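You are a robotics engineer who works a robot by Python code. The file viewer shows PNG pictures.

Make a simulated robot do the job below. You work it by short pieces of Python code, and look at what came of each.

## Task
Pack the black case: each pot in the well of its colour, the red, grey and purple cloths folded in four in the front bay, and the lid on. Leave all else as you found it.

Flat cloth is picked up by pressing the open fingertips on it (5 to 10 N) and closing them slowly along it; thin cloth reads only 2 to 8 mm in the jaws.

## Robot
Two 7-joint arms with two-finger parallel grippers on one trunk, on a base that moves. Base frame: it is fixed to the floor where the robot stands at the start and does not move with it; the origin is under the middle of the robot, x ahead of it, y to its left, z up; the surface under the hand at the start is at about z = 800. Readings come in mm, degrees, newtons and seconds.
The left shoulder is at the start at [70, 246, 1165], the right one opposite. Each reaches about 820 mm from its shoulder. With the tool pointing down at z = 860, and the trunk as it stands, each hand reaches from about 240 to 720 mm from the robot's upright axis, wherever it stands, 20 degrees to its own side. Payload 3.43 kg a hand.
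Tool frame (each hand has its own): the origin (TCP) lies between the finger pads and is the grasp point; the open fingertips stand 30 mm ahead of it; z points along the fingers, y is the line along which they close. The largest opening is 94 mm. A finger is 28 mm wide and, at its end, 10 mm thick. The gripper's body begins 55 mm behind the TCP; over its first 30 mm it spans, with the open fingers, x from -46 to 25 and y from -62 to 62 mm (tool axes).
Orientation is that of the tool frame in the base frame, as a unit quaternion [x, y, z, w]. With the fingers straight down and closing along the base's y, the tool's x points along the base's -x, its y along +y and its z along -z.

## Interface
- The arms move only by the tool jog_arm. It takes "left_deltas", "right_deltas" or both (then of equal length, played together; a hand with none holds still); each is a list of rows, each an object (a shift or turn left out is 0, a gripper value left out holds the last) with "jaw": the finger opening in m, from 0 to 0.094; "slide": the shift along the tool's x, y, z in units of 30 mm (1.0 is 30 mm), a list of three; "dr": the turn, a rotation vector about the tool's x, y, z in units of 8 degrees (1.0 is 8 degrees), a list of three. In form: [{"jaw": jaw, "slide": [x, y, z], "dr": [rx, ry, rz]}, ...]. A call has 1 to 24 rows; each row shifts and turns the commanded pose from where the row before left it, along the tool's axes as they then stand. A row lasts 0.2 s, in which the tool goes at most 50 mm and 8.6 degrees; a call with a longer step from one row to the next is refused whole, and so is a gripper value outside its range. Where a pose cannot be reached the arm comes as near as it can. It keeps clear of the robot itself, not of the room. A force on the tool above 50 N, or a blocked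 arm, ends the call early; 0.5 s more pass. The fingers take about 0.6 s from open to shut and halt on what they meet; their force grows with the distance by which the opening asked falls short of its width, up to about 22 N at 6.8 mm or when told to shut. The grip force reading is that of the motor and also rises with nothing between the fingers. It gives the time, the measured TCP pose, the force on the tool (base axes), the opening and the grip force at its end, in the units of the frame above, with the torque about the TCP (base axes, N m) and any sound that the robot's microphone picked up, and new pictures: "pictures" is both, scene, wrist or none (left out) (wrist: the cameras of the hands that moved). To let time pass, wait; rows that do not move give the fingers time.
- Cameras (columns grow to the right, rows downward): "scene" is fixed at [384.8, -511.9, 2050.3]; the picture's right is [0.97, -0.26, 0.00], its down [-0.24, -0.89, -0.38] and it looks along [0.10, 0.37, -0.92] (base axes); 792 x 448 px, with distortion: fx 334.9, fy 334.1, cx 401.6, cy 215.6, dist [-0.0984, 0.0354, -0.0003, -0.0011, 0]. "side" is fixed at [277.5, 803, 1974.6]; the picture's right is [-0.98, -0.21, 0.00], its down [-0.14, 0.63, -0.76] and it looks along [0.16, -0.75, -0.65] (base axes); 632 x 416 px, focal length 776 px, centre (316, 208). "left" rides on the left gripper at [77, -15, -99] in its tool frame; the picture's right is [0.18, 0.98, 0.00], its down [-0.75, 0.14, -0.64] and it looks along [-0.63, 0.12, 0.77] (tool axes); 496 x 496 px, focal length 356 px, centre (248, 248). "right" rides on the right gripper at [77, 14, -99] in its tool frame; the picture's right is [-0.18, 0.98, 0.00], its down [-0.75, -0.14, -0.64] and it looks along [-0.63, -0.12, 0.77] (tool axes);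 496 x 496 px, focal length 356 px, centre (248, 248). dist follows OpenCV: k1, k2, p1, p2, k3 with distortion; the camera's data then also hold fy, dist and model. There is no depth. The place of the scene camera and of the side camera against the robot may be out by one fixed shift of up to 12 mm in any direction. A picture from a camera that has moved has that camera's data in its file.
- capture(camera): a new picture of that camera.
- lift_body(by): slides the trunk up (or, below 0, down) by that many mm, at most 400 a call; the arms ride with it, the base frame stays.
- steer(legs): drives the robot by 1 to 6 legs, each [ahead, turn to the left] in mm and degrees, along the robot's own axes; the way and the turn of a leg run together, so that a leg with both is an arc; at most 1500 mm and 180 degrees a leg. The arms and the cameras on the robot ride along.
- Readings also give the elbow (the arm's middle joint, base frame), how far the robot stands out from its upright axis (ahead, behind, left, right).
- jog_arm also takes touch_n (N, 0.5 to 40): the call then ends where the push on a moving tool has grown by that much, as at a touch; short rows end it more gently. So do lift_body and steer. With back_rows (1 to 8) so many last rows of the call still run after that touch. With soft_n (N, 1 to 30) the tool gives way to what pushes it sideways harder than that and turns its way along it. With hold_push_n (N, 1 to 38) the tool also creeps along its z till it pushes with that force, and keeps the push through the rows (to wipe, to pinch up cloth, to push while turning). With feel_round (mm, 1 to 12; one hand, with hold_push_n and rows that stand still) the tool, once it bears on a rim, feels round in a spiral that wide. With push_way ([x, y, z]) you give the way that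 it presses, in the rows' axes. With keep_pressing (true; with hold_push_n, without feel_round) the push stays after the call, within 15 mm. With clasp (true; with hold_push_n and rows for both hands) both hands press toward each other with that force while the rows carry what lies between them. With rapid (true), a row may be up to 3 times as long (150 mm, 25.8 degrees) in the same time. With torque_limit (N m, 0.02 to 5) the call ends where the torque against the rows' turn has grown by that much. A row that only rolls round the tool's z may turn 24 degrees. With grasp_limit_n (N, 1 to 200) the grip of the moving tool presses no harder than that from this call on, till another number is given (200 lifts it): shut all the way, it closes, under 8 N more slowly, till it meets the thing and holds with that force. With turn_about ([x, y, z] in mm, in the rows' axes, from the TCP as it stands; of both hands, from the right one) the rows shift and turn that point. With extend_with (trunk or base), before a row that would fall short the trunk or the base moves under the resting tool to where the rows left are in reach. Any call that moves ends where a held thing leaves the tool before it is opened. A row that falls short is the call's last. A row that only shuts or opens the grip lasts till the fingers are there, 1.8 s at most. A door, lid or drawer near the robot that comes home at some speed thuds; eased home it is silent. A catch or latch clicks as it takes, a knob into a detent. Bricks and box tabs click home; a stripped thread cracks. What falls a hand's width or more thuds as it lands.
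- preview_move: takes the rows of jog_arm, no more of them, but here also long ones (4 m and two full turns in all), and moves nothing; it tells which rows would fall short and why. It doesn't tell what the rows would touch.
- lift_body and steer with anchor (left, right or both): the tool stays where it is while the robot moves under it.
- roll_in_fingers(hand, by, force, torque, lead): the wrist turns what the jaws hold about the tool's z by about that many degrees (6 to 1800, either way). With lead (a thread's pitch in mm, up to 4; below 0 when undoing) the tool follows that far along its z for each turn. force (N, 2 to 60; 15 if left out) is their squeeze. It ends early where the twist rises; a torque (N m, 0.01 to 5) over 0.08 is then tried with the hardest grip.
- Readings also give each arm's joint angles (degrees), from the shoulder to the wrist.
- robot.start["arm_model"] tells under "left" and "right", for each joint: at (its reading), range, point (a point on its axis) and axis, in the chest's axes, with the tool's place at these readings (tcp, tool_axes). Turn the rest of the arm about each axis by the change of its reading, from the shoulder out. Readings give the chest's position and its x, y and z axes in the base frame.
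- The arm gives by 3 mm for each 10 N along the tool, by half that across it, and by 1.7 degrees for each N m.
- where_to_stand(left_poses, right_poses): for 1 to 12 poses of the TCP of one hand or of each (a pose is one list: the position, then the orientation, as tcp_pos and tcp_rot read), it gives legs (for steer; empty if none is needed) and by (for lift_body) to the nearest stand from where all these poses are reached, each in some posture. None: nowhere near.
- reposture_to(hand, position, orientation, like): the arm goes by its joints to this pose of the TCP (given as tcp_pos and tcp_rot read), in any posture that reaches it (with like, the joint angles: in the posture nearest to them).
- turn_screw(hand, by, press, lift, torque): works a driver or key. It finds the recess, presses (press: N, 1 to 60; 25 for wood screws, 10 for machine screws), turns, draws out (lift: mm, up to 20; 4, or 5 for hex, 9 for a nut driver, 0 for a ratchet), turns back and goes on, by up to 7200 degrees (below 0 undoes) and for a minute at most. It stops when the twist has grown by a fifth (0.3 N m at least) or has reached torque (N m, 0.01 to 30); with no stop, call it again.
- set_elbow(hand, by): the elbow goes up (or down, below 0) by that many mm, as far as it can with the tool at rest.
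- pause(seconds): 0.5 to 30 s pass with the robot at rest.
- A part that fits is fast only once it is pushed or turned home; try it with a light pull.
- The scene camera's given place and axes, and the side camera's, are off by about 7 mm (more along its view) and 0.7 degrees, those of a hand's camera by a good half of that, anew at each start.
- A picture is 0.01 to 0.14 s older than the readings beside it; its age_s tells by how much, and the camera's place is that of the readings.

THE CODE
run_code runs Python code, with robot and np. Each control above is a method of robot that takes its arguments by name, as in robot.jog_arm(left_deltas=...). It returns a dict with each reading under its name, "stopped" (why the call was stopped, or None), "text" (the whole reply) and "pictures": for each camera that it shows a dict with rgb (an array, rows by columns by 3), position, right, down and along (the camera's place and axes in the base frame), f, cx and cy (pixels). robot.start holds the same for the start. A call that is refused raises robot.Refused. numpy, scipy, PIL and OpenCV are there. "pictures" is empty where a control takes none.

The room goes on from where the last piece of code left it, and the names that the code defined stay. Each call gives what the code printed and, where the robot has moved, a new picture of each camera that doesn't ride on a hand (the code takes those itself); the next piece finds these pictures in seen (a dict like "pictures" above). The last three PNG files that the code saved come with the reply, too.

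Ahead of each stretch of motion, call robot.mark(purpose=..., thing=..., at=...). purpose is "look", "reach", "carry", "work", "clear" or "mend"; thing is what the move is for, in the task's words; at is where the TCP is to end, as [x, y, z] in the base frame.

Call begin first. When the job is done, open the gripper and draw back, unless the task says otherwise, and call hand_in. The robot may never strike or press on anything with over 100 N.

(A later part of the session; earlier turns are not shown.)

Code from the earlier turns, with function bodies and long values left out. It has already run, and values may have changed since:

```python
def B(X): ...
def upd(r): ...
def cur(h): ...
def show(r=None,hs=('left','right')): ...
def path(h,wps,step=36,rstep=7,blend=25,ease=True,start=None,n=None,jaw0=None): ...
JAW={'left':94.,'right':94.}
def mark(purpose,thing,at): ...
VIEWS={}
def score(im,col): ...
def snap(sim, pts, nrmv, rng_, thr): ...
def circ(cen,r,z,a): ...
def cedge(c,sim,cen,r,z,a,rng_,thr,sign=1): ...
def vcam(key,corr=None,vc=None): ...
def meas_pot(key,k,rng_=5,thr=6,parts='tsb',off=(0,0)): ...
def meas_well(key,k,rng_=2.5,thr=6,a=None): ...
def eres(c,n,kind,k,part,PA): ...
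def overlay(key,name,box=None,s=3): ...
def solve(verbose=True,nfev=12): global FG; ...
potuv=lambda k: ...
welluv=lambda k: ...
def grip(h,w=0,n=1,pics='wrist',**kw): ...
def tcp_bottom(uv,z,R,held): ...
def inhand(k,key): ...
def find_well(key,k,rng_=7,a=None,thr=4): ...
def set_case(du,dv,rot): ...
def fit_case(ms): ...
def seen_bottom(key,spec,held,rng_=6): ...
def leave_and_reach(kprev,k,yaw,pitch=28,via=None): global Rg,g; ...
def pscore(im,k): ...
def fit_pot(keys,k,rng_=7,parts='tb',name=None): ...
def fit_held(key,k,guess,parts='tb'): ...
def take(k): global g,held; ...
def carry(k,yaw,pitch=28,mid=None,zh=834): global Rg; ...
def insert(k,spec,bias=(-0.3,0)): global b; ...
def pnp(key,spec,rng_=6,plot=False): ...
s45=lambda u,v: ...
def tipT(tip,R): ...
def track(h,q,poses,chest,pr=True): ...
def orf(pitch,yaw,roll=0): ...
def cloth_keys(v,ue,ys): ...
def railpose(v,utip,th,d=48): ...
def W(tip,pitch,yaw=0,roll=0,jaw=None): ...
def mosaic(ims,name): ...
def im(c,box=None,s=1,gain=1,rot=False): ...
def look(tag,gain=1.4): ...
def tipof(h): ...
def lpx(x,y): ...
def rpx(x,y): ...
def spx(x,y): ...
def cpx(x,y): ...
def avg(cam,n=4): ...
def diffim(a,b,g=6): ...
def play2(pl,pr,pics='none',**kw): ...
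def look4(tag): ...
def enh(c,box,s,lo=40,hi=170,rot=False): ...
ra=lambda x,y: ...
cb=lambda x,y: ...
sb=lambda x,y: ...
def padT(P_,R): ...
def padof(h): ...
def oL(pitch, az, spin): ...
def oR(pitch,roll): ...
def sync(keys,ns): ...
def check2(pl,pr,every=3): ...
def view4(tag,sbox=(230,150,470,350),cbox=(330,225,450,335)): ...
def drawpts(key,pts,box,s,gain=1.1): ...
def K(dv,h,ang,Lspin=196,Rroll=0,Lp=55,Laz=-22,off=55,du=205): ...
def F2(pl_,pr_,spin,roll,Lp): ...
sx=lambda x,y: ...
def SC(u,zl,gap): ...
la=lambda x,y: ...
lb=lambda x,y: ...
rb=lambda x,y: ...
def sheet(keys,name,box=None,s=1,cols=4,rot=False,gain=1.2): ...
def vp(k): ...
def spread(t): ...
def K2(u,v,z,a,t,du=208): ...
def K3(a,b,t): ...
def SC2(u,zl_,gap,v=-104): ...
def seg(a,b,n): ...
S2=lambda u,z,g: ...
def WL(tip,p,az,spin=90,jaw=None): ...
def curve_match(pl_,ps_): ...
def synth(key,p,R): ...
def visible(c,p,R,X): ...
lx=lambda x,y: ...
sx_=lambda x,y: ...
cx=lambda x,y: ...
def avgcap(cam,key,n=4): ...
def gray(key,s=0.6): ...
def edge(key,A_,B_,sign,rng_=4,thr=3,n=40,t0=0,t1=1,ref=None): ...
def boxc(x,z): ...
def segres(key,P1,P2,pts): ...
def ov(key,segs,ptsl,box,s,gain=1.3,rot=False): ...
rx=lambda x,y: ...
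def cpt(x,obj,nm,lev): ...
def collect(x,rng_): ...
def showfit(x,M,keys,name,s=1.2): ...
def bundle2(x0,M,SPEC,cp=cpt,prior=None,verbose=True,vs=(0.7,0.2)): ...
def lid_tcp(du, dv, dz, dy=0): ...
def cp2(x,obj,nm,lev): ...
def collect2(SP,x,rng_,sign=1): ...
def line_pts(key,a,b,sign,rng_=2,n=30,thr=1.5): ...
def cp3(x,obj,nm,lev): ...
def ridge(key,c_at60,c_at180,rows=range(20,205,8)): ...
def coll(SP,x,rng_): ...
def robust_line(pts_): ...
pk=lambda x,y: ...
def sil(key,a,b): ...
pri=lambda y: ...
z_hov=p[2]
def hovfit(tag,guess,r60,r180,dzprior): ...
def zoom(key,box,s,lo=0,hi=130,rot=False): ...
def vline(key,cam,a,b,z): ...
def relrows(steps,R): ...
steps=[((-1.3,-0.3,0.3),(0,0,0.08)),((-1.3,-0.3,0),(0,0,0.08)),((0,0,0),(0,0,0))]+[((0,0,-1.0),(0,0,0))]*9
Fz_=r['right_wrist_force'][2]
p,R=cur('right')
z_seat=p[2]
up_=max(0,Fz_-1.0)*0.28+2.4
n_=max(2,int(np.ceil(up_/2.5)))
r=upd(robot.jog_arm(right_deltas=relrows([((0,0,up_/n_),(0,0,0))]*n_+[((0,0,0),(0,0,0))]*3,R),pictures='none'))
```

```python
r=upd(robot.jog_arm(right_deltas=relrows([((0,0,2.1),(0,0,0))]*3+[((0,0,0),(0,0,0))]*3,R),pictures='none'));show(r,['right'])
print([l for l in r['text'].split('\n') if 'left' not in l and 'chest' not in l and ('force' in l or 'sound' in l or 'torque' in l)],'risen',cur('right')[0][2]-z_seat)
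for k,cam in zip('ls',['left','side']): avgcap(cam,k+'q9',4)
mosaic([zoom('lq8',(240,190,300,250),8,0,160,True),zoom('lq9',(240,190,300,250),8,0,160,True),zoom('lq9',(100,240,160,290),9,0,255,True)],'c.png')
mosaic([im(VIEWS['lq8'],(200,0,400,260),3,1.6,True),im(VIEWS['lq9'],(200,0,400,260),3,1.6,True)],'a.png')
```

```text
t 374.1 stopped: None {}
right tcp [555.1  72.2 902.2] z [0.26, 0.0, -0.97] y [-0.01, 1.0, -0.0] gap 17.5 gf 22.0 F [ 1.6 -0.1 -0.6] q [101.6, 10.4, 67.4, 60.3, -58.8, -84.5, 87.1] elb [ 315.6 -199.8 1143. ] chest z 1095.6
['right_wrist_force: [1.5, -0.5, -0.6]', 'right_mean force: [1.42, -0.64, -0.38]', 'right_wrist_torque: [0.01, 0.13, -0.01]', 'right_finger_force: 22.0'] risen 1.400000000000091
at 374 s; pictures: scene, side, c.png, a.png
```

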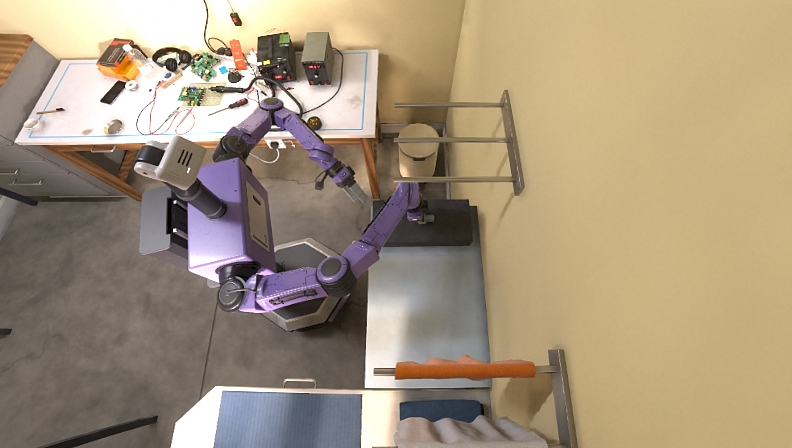

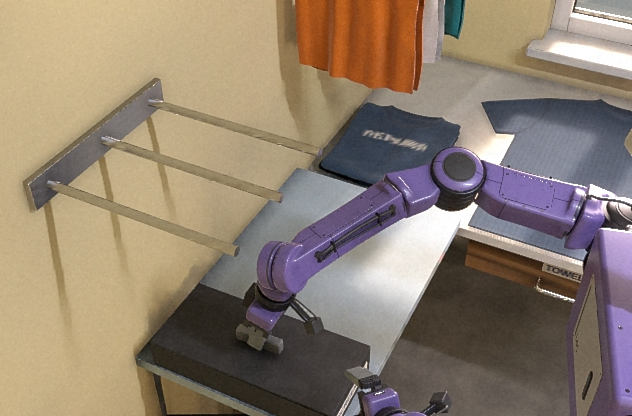

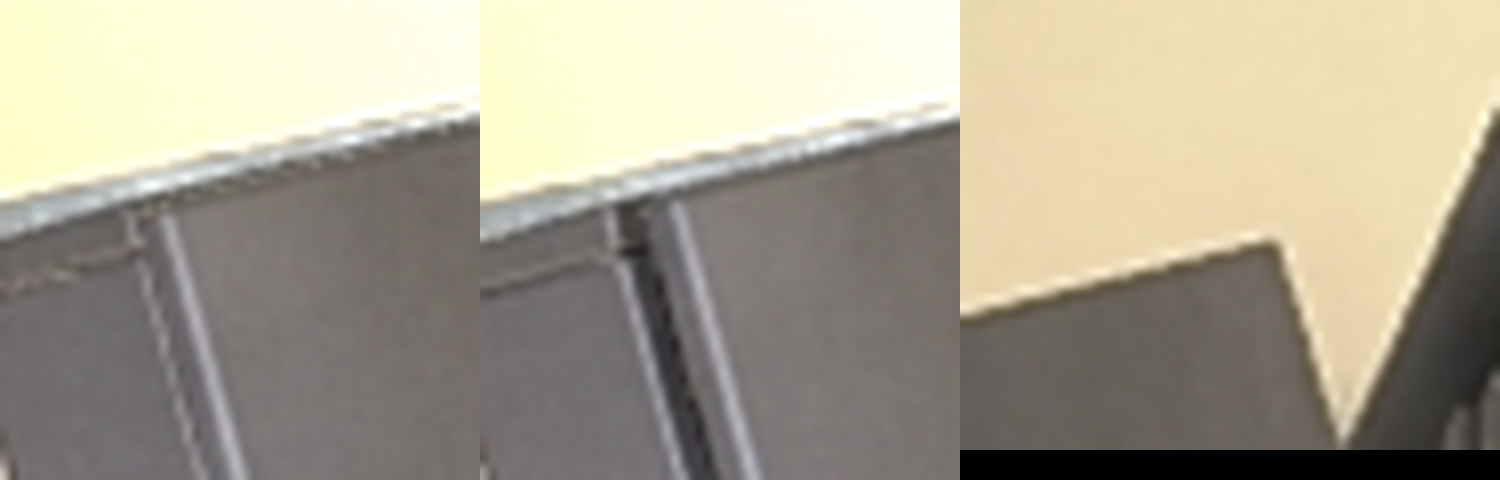

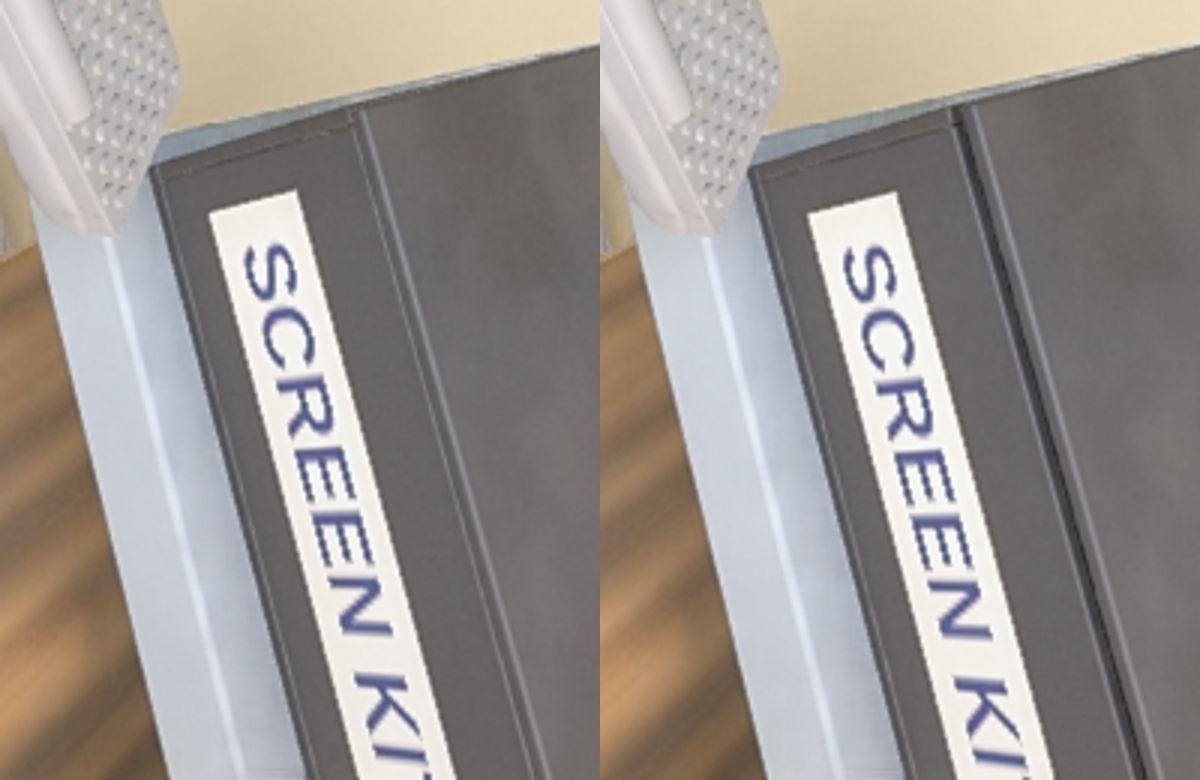

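```python
p,R=cur('right');mark('work','lid',p+[0,0,-1.4])
r=upd(robot.jog_arm(right_deltas=relrows([((0,0,5),(0,0,0)),((0,0,6),(0,0,0)),((0,0,0),(0,0,0)),((0,0,-3),(0,0,0))],R),pictures='none'));show(r,['right'])
r=upd(robot.jog_arm(right_deltas=relrows([((0,0,-1.5),(0,0,0))]*9,R),touch_n=5,pictures='none'));show(r,['right'])
zz=cur('right')[0][2];print('above seat',zz-z_seat)
if zz-z_seat<1.6:
    r=upd(robot.jog_arm(right_deltas=[{'slide':[0,0,0]}]*10,hold_push_n=38,push_way=(R.T@np.array([0,0,-1.])).tolist(),pictures='none'));show(r,['right'])
    print([l for l in r['text'].split('\n') if 'left' not in l and 'chest' not in l])
for k,cam in zip('lrs',['left','right','side']): avgcap(cam,k+'q10',4)
mosaic([zoom('lq7',(240,190,300,250),8,0,160,True),zoom('lq10',(240,190,300,250),8,0,160,True),zoom('lq10',(100,240,160,290),9,0,255,True)],'c.png')
mosaic([zoom('sq10',(140,270,380,416),5),im(VIEWS['rq10'],(120,50,380,330),2.2,1.3,True)],'a.png')
```

```text
t 375.5 stopped: None {}
right tcp [555.1  71.7 910.1] z [0.26, 0.0, -0.97] y [-0.01, 1.0, -0.0] gap 17.5 gf 21.4 F [ 1.2 -0.5 -1.5] q [102.5, 10.5, 67.3, 60.3, -57.7, -85.2, 87.0] elb [ 315.6 -199.8 1147. ] chest z 1095.6
t 378.0 stopped: stopped in row 9 (right hand): the force on the tool changed by as much as was asked; the commanded pose now lies on the row's line, as far along as the tool got {}
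right tcp [555.4  72.2 901.4] z [0.26, 0.0, -0.97] y [-0.01, 1.0, -0.0] gap 17.5 gf 22.0 F [ 0.7 -0.1 -0.4] q [102.1, 10.2, 66.3, 60.3, -58.3, -83.7, 86.8] elb [ 315.4 -198.8 1145. ] chest z 1095.6
above seat 0.6000000000000227
t 380.1 stopped: None {}
right tcp [553.8  72.3 896.8] z [0.27, 0.0, -0.96] y [-0.01, 1.0, -0.0] gap 17.5 gf 22.6 F [ 4.6 -0.6 35.6] q [101.6, 9.7, 65.4, 59.8, -58.8, -82.2, 86.4] elb [ 315.8 -196.6 1142. ] chest z 1095.7
['time_s: 380.1', 'right_tcp_pos: [554.4, -67.7, 896.8]', 'right_tcp_rot: [0.117, 0.984, -0.017, 0.136]', 'right_wrist_force: [4.3, -1.7, 35.6]', 'right_mean force: [4.0, -1.05, 25.23]', 'right_wrist_torque: [-0.12, 0.2, 0.07]', 'right_finger_gap: 17.5', 'right_finger_force: 22.6', 'right_joint angles: [101.6, 9.7, 65.4, 59.8, -58.8, -82.2, 86.4]', 'right_elbow: [257.0, -269.0, 1142.0]', "right joints allow a turn about the tool's z of: [120.0, -260.0]", 'robot x, y, heading: [-103.0, -1.6, 0.1]', 'stands out: [690.0, 270.0, 560.0, 350.0]']
at 380 s; pictures: scene, side, c.png, a.png
```

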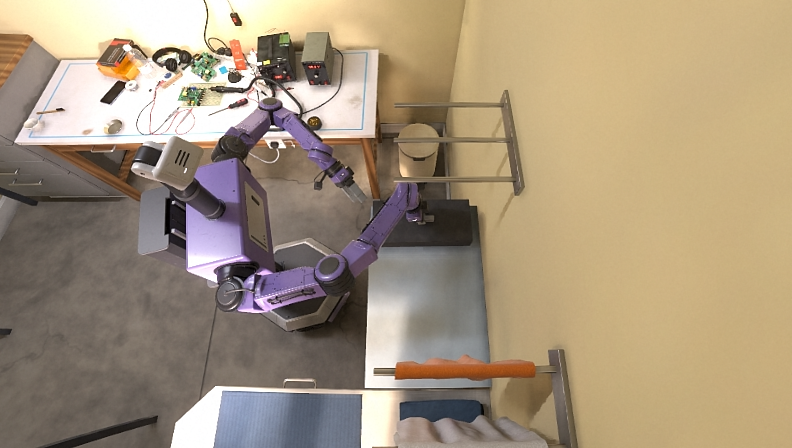

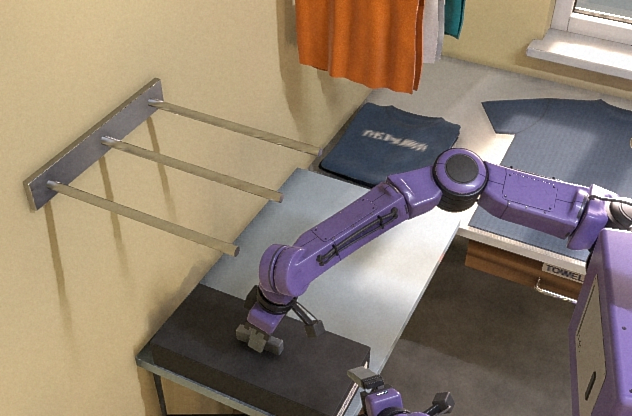

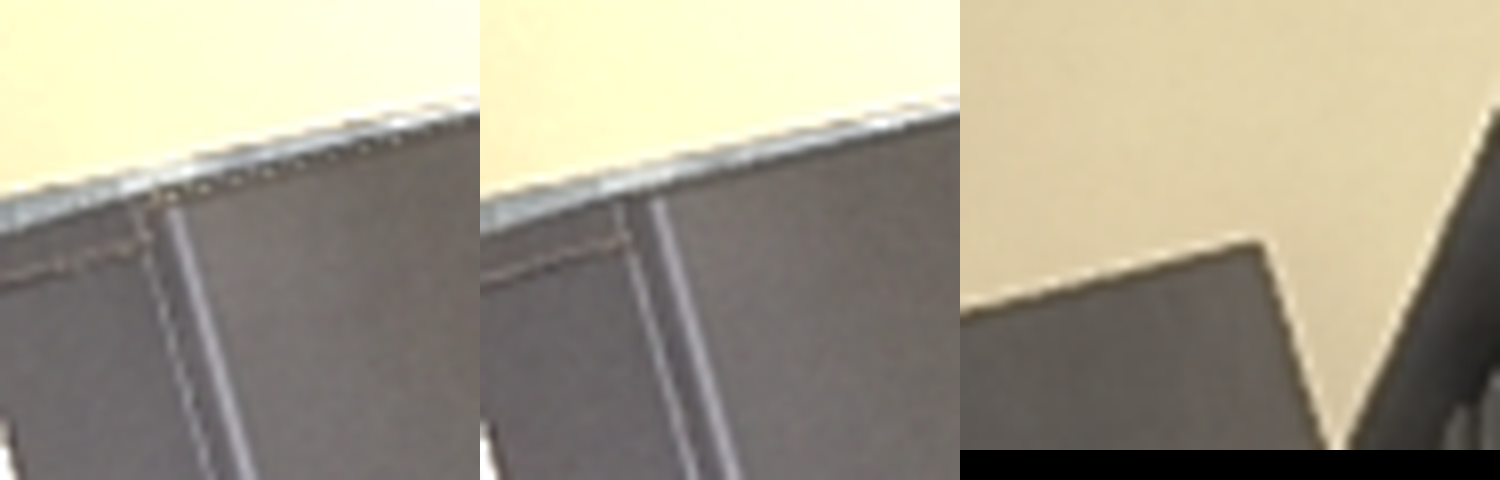

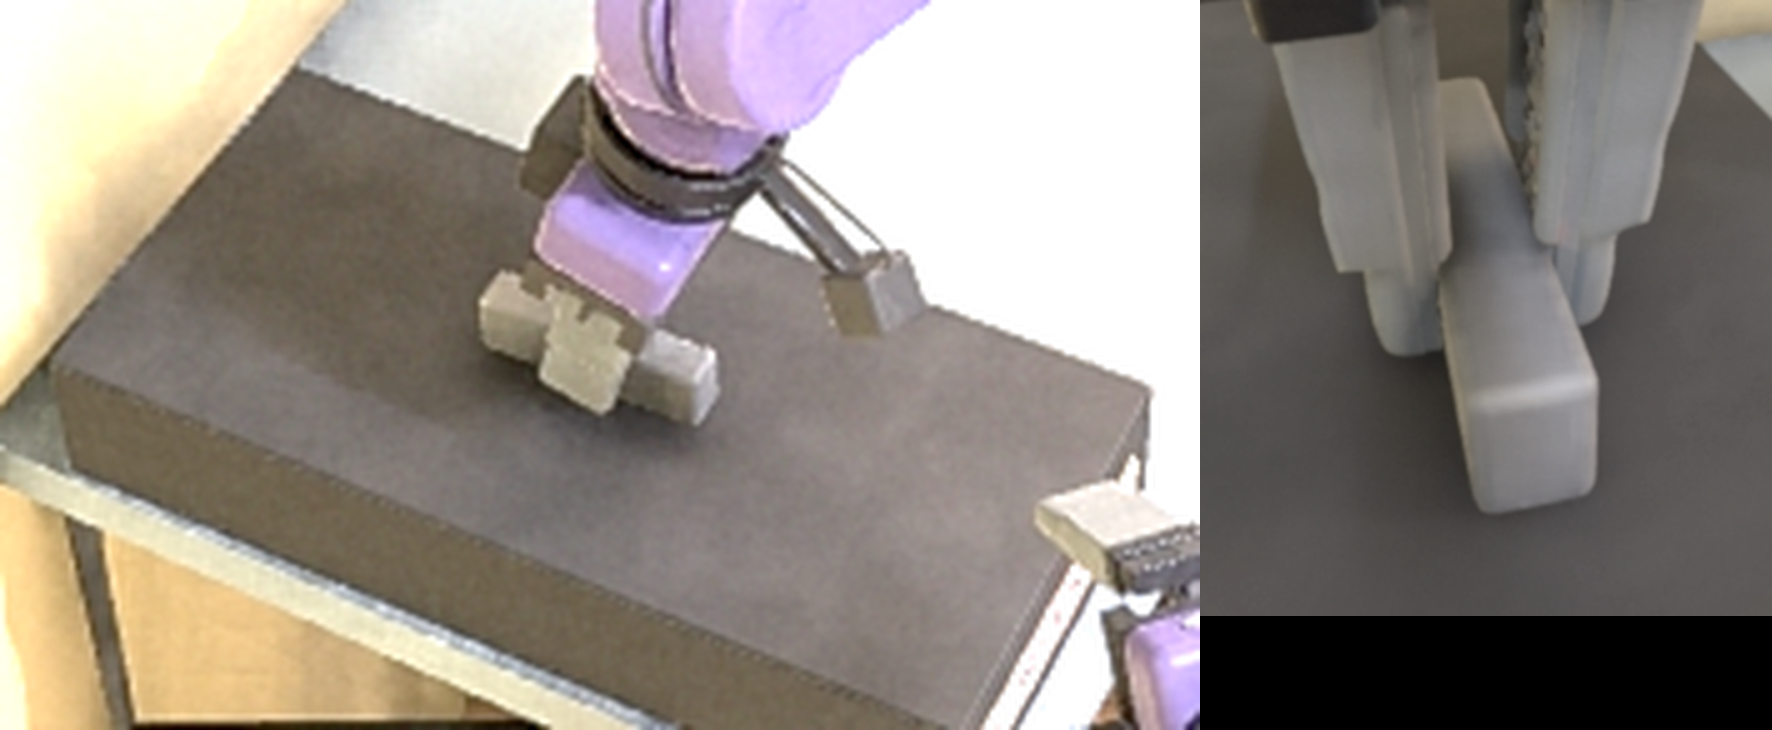

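```python
p,R=cur('right');z_seat2=p[2];mark('work','lid',p+[0,0,1.5])
r=upd(robot.jog_arm(right_deltas=relrows([((0,0,d_),(0,0,0)) for d_ in(6,6,5,3,2)]+[((0,0,0),(0,0,0))]*3,R),pictures='none'));show(r,['right'])
print([l for l in r['text'].split('\n') if 'left' not in l and 'chest' not in l and ('force' in l or 'sound' in l or 'torque' in l)],'risen',cur('right')[0][2]-z_seat2)
avgcap('left','lq11',4)
mosaic([zoom('lq10',(240,190,300,250),8,0,160,True),zoom('lq11',(240,190,300,250),8,0,160,True),zoom('lq11',(100,240,160,290),9,0,255,True)],'c.png')
```

```text
t 381.8 stopped: None {}
right tcp [555.1  71.8 899.3] z [0.26, 0.0, -0.97] y [-0.01, 1.0, -0.0] gap 17.5 gf 22.0 F [ 0.7 -0.7 -1.4] q [102.7, 9.9, 64.8, 60.2, -57.0, -82.7, 86.2] elb [ 314.9 -196.9 1147. ] chest z 1095.6
['right_wrist_force: [0.5, -0.8, -1.4]', 'right_mean force: [0.43, -0.79, -1.23]', 'right_wrist_torque: [0.15, 0.09, 0.0]', 'right_finger_force: 22.0'] risen 2.5
at 382 s; pictures: scene, side, c.png
```

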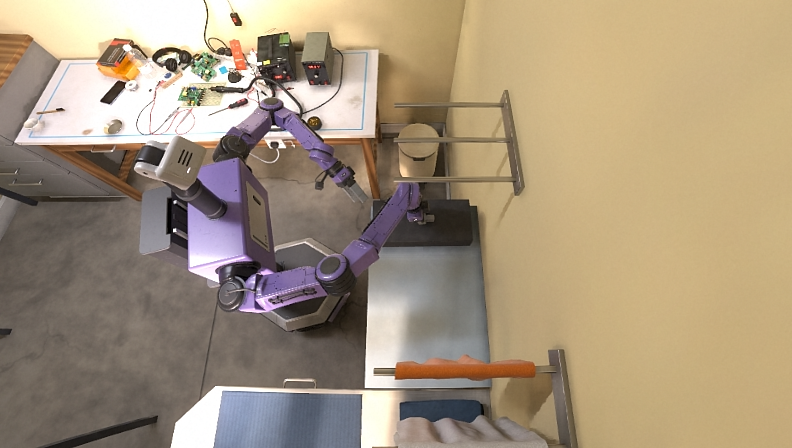

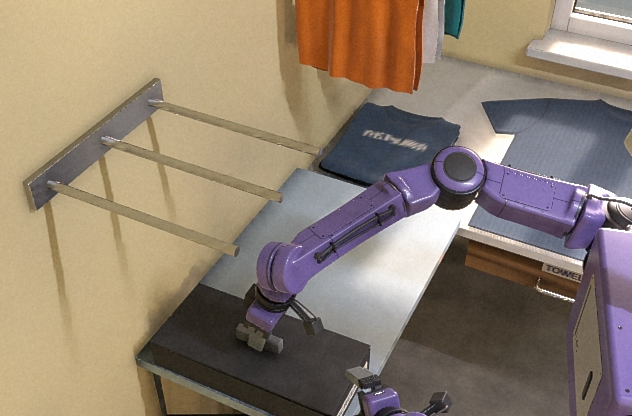

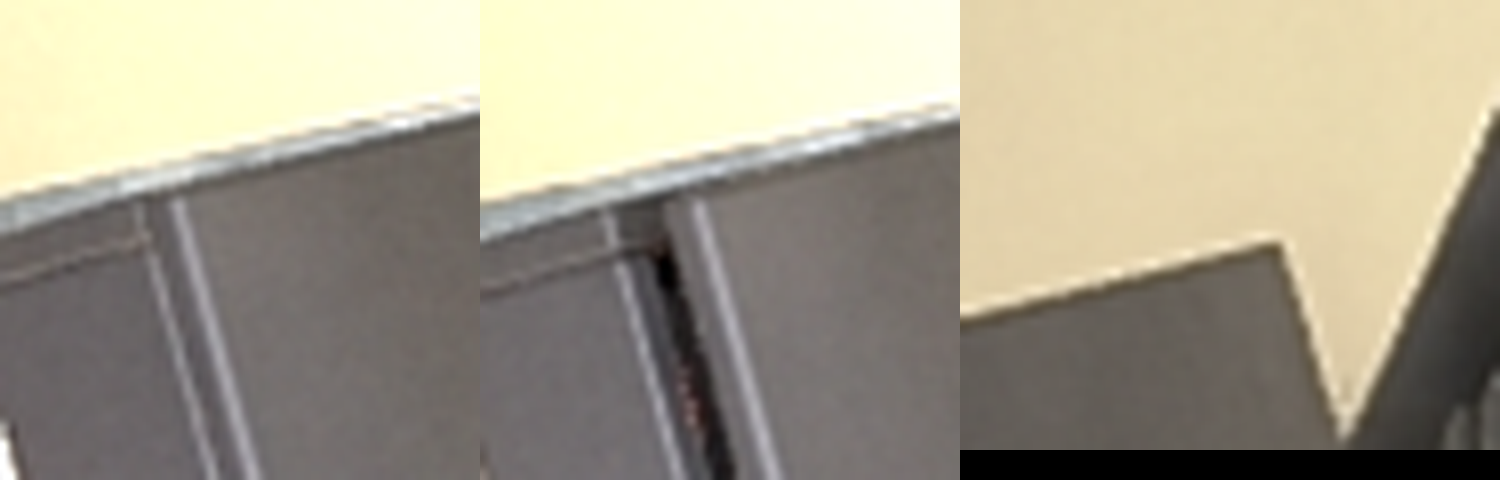

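```python
p,R=cur('right');mark('carry','lid',p+[0,0,-2.5])
r=upd(robot.jog_arm(right_deltas=relrows([((0,0,d_),(0,0,0)) for d_ in(-2,-2,-1)]+[((0,0,0),(0,0,0))]*2,R),pictures='none'));show(r,['right'])
assert cur('right')[0][2]-z_seat2<1.2
pend=np.array([470,-110,1030.]);mark('clear','lid',pend)
rows=relrows([((0,0,2),(0,0,0)),((0,0,0),(0,0,0)),((0,0,0),(0,0,0)),((0,0,10),(0,0,0)),((-3,0,20),(0,0,0)),((-5,0,20),(0,0,0))],R)
rows[1]['jaw']=0.05
r=upd(robot.jog_arm(right_deltas=rows,pictures='none'));JAW['right']=50;show(r,['right'])
for k,cam in zip('lrsc',['left','right','side','scene']): avgcap(cam,k+'q12',4)
mosaic([zoom('lq10',(240,190,300,250),8,0,160,True),zoom('lq12',(240,190,300,250),8,0,160,True),zoom('lq12',(100,240,160,290),9,0,255,True)],'c.png')
mosaic([zoom('sq12',(140,250,380,416),4.2),im(VIEWS['lq12'],(60,0,400,300),2.3,1.6,True)],'a.png')
```

```text
t 382.9 stopped: None {}
right tcp [554.9  72.1 896.9] z [0.26, 0.0, -0.96] y [-0.01, 1.0, -0.0] gap 17.5 gf 22.5 F [3.  0.3 2.6] q [102.6, 9.8, 64.4, 60.5, -57.7, -82.0, 86.4] elb [ 314.9 -196.9 1147. ] chest z 1095.7
t 384.8 stopped: None {}
right tcp [546.3  72.  947. ] z [0.26, 0.0, -0.97] y [-0.01, 1.0, -0.0] gap 49.7 gf 0.1 F [1.3 0.2 1.2] q [107.1, 11.1, 67.0, 62.6, -53.3, -88.3, 88.5] elb [ 310.5 -204.2 1170. ] chest z 1095.7
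at 385 s; pictures: scene, side, c.png, a.png
```

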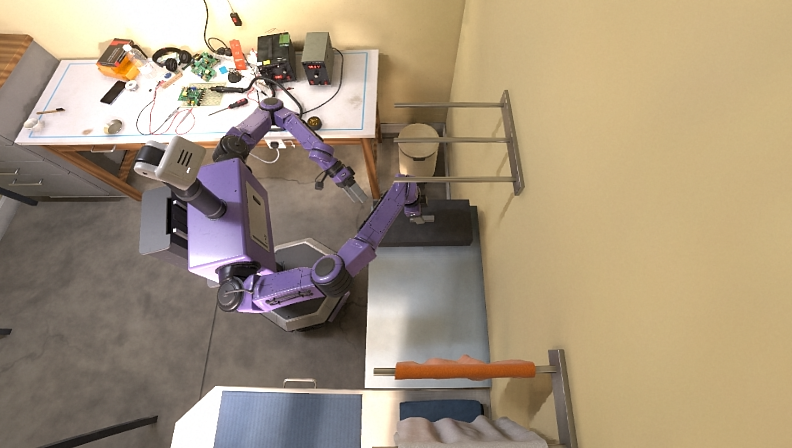

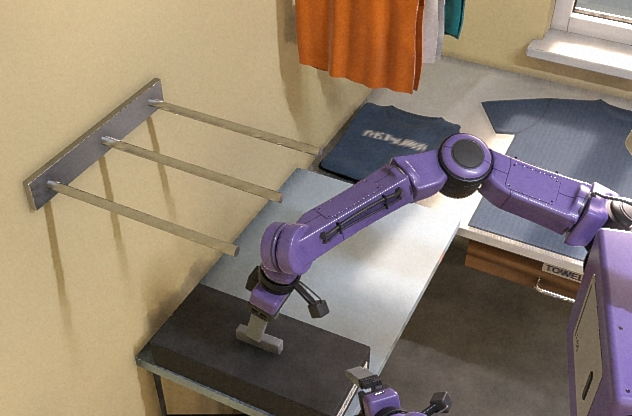

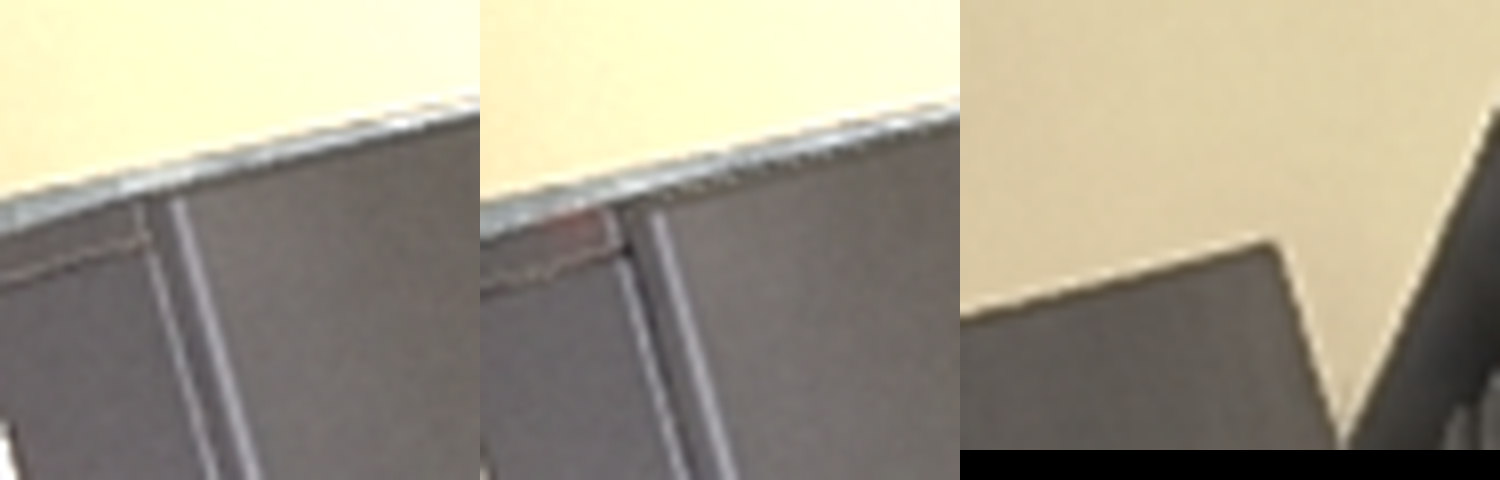

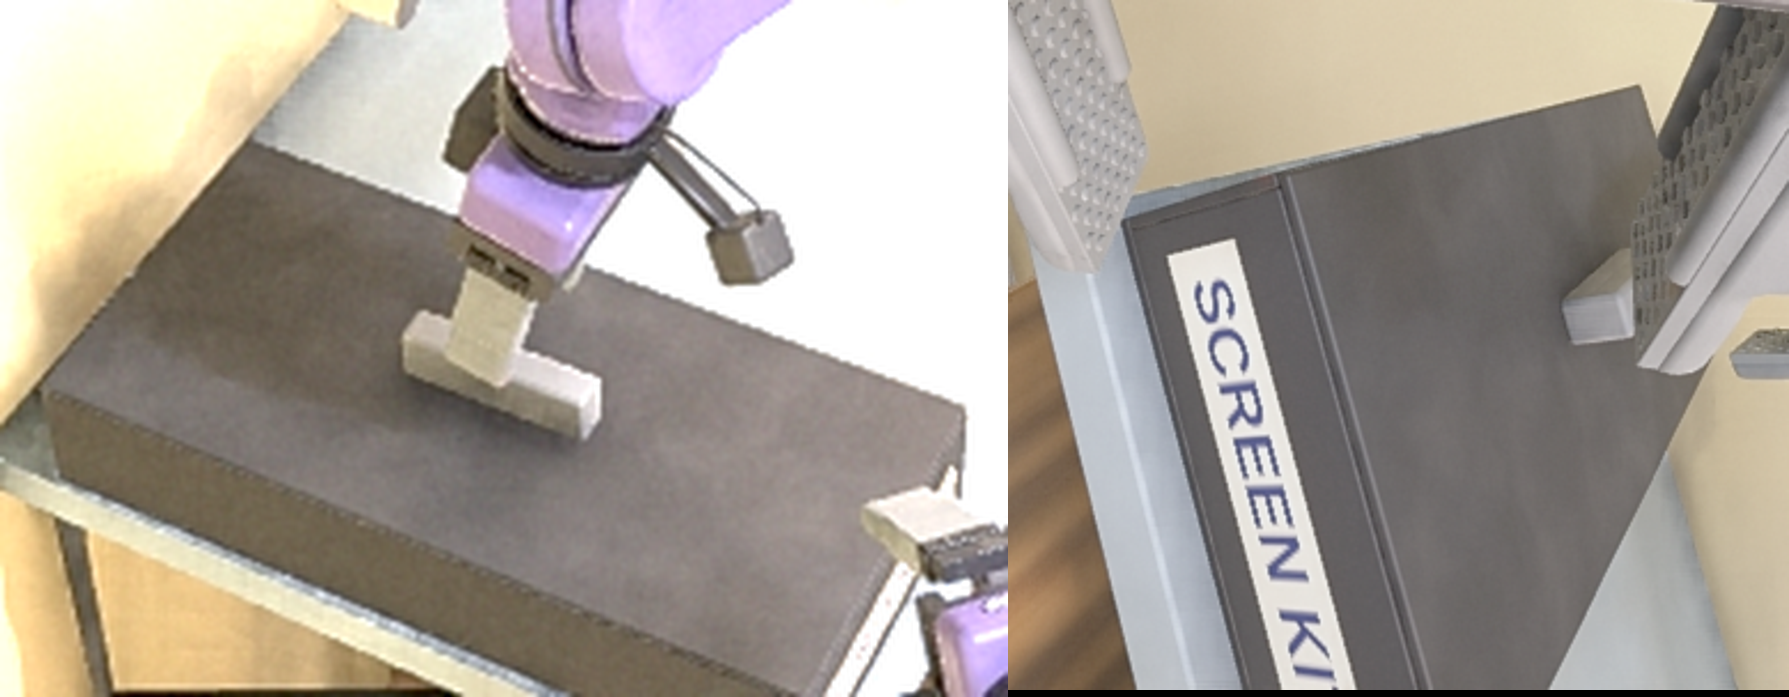

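```python
pr=path('right',[(np.array([440,-130,1020.]),cur('right')[1],94)],step=32)
pl=path('left',[(np.array([295,160,1020.]),cur('left')[1],94)],n=len(pr))
check2(pl,pr,3)
mark('clear','lid',pr[-1][0])
r=play2(pl,pr);show(r)
for k,cam in zip('lrsc',['left','right','side','scene']): avgcap(cam,k+'end',3)
mosaic([im(VIEWS['side0'],None,1.35,1.1),im(VIEWS['send'],None,1.35,1.1)],'a.png')
mosaic([im(VIEWS['scene0'],(0,0,620,448),1.4,1.1),im(VIEWS['cend'],(0,0,620,448),1.4,1.1)],'b.png')
```

```text
pad distance [235 238 244 253 266 281 298 312 318]
left max step 13 mm 0.0 deg
    [ 46  61 126 134  50  54 -95] 0.0 elb [-25. 496. 994.] wr [ 207.  259. 1046.]
    [ 49  63 129 137  54  58 -95] 0.0 elb [ -27.  502. 1009.] wr [ 197.  263. 1082.]
    [ 53  64 132 138  59  62 -95] 0.0 elb [ -27.  506. 1024.] wr [ 187.  266. 1119.]
    [ 55  64 133 139  61  64 -95] 0.0 elb [ -27.  507. 1028.] wr [ 184.  267. 1131.]
right max step 32 mm 0.0 deg
    [109  15  67  68 -54 -88  90] 0.0 elb [ 310. -223. 1178.] wr [ 490.   57. 1136.]
    [118  33  64  92 -54 -89  95] 0.0 elb [ 291. -317. 1208.] wr [ 448.  -23. 1165.]
    [128  50  62 109 -52 -95  97] 0.0 elb [ 250. -400. 1212.] wr [ 405. -103. 1194.]
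    [131  56  61 114 -51 -98  97] 0.0 elb [ 232. -426. 1207.] wr [ 391. -130. 1204.]
t 387.1 stopped: None {}
left tcp [ 295.4  159.8 1019.6] z [0.59, -0.56, -0.58] y [-0.42, 0.4, -0.81] gap 91.4 gf 0.0 F [-0.   0.5 -0.2] q [63.6, 67.3, 124.2, 138.8, 63.9, 58.9, -92.8] elb [ -30.4  512.5 1051. ] chest z 1095.7
right tcp [ 439.  -129.7 1019.6] z [0.26, 0.0, -0.97] y [-0.01, 1.0, -0.0] gap 92.6 gf 0.1 F [ 1.3 -0.1  1.4] q [130.8, 55.8, 61.9, 114.2, -51.4, -98.2, 97.4] elb [ 232.4 -426.6 1206. ] chest z 1095.7
at 387 s; pictures: scene, side, a.png, b.png
```

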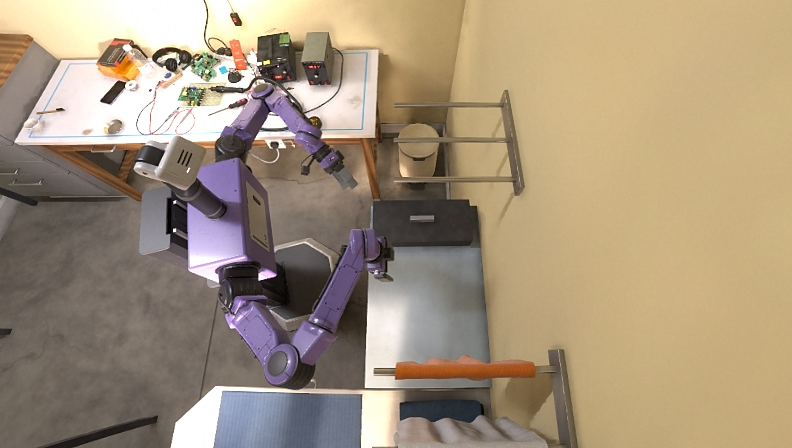

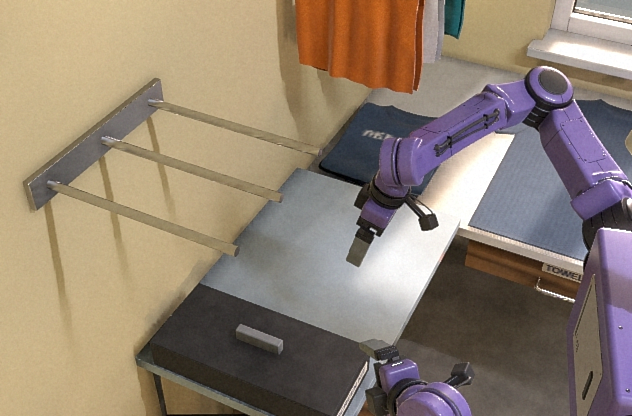

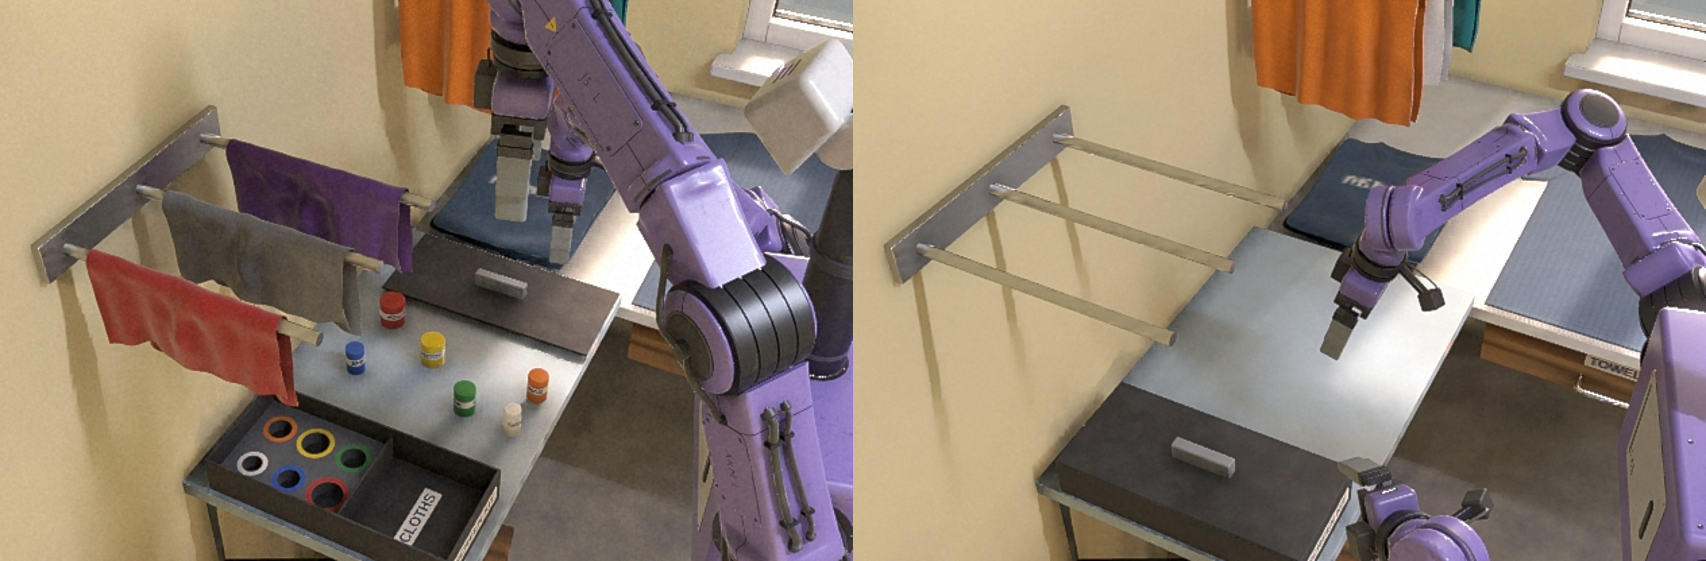

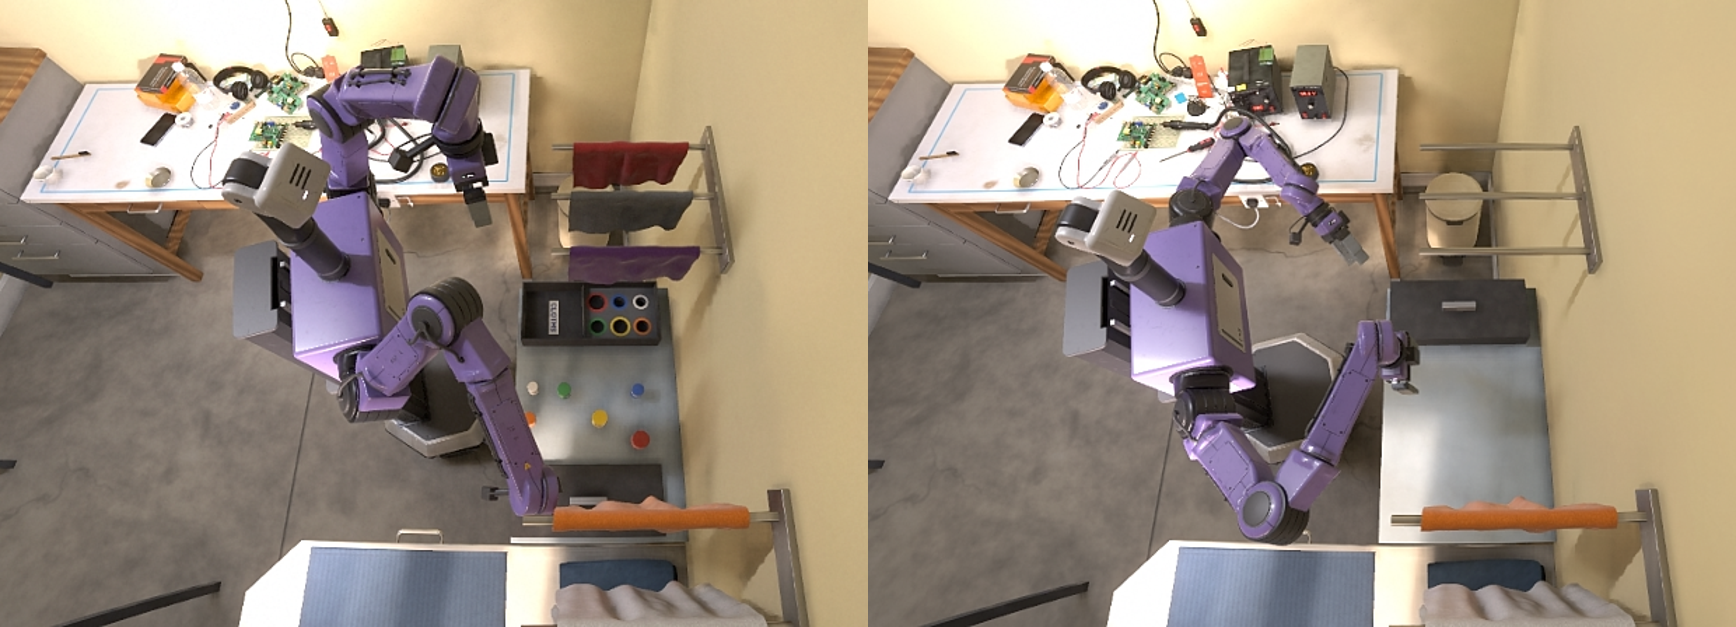

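Request:
hand_in()

```text
Handed in.
```

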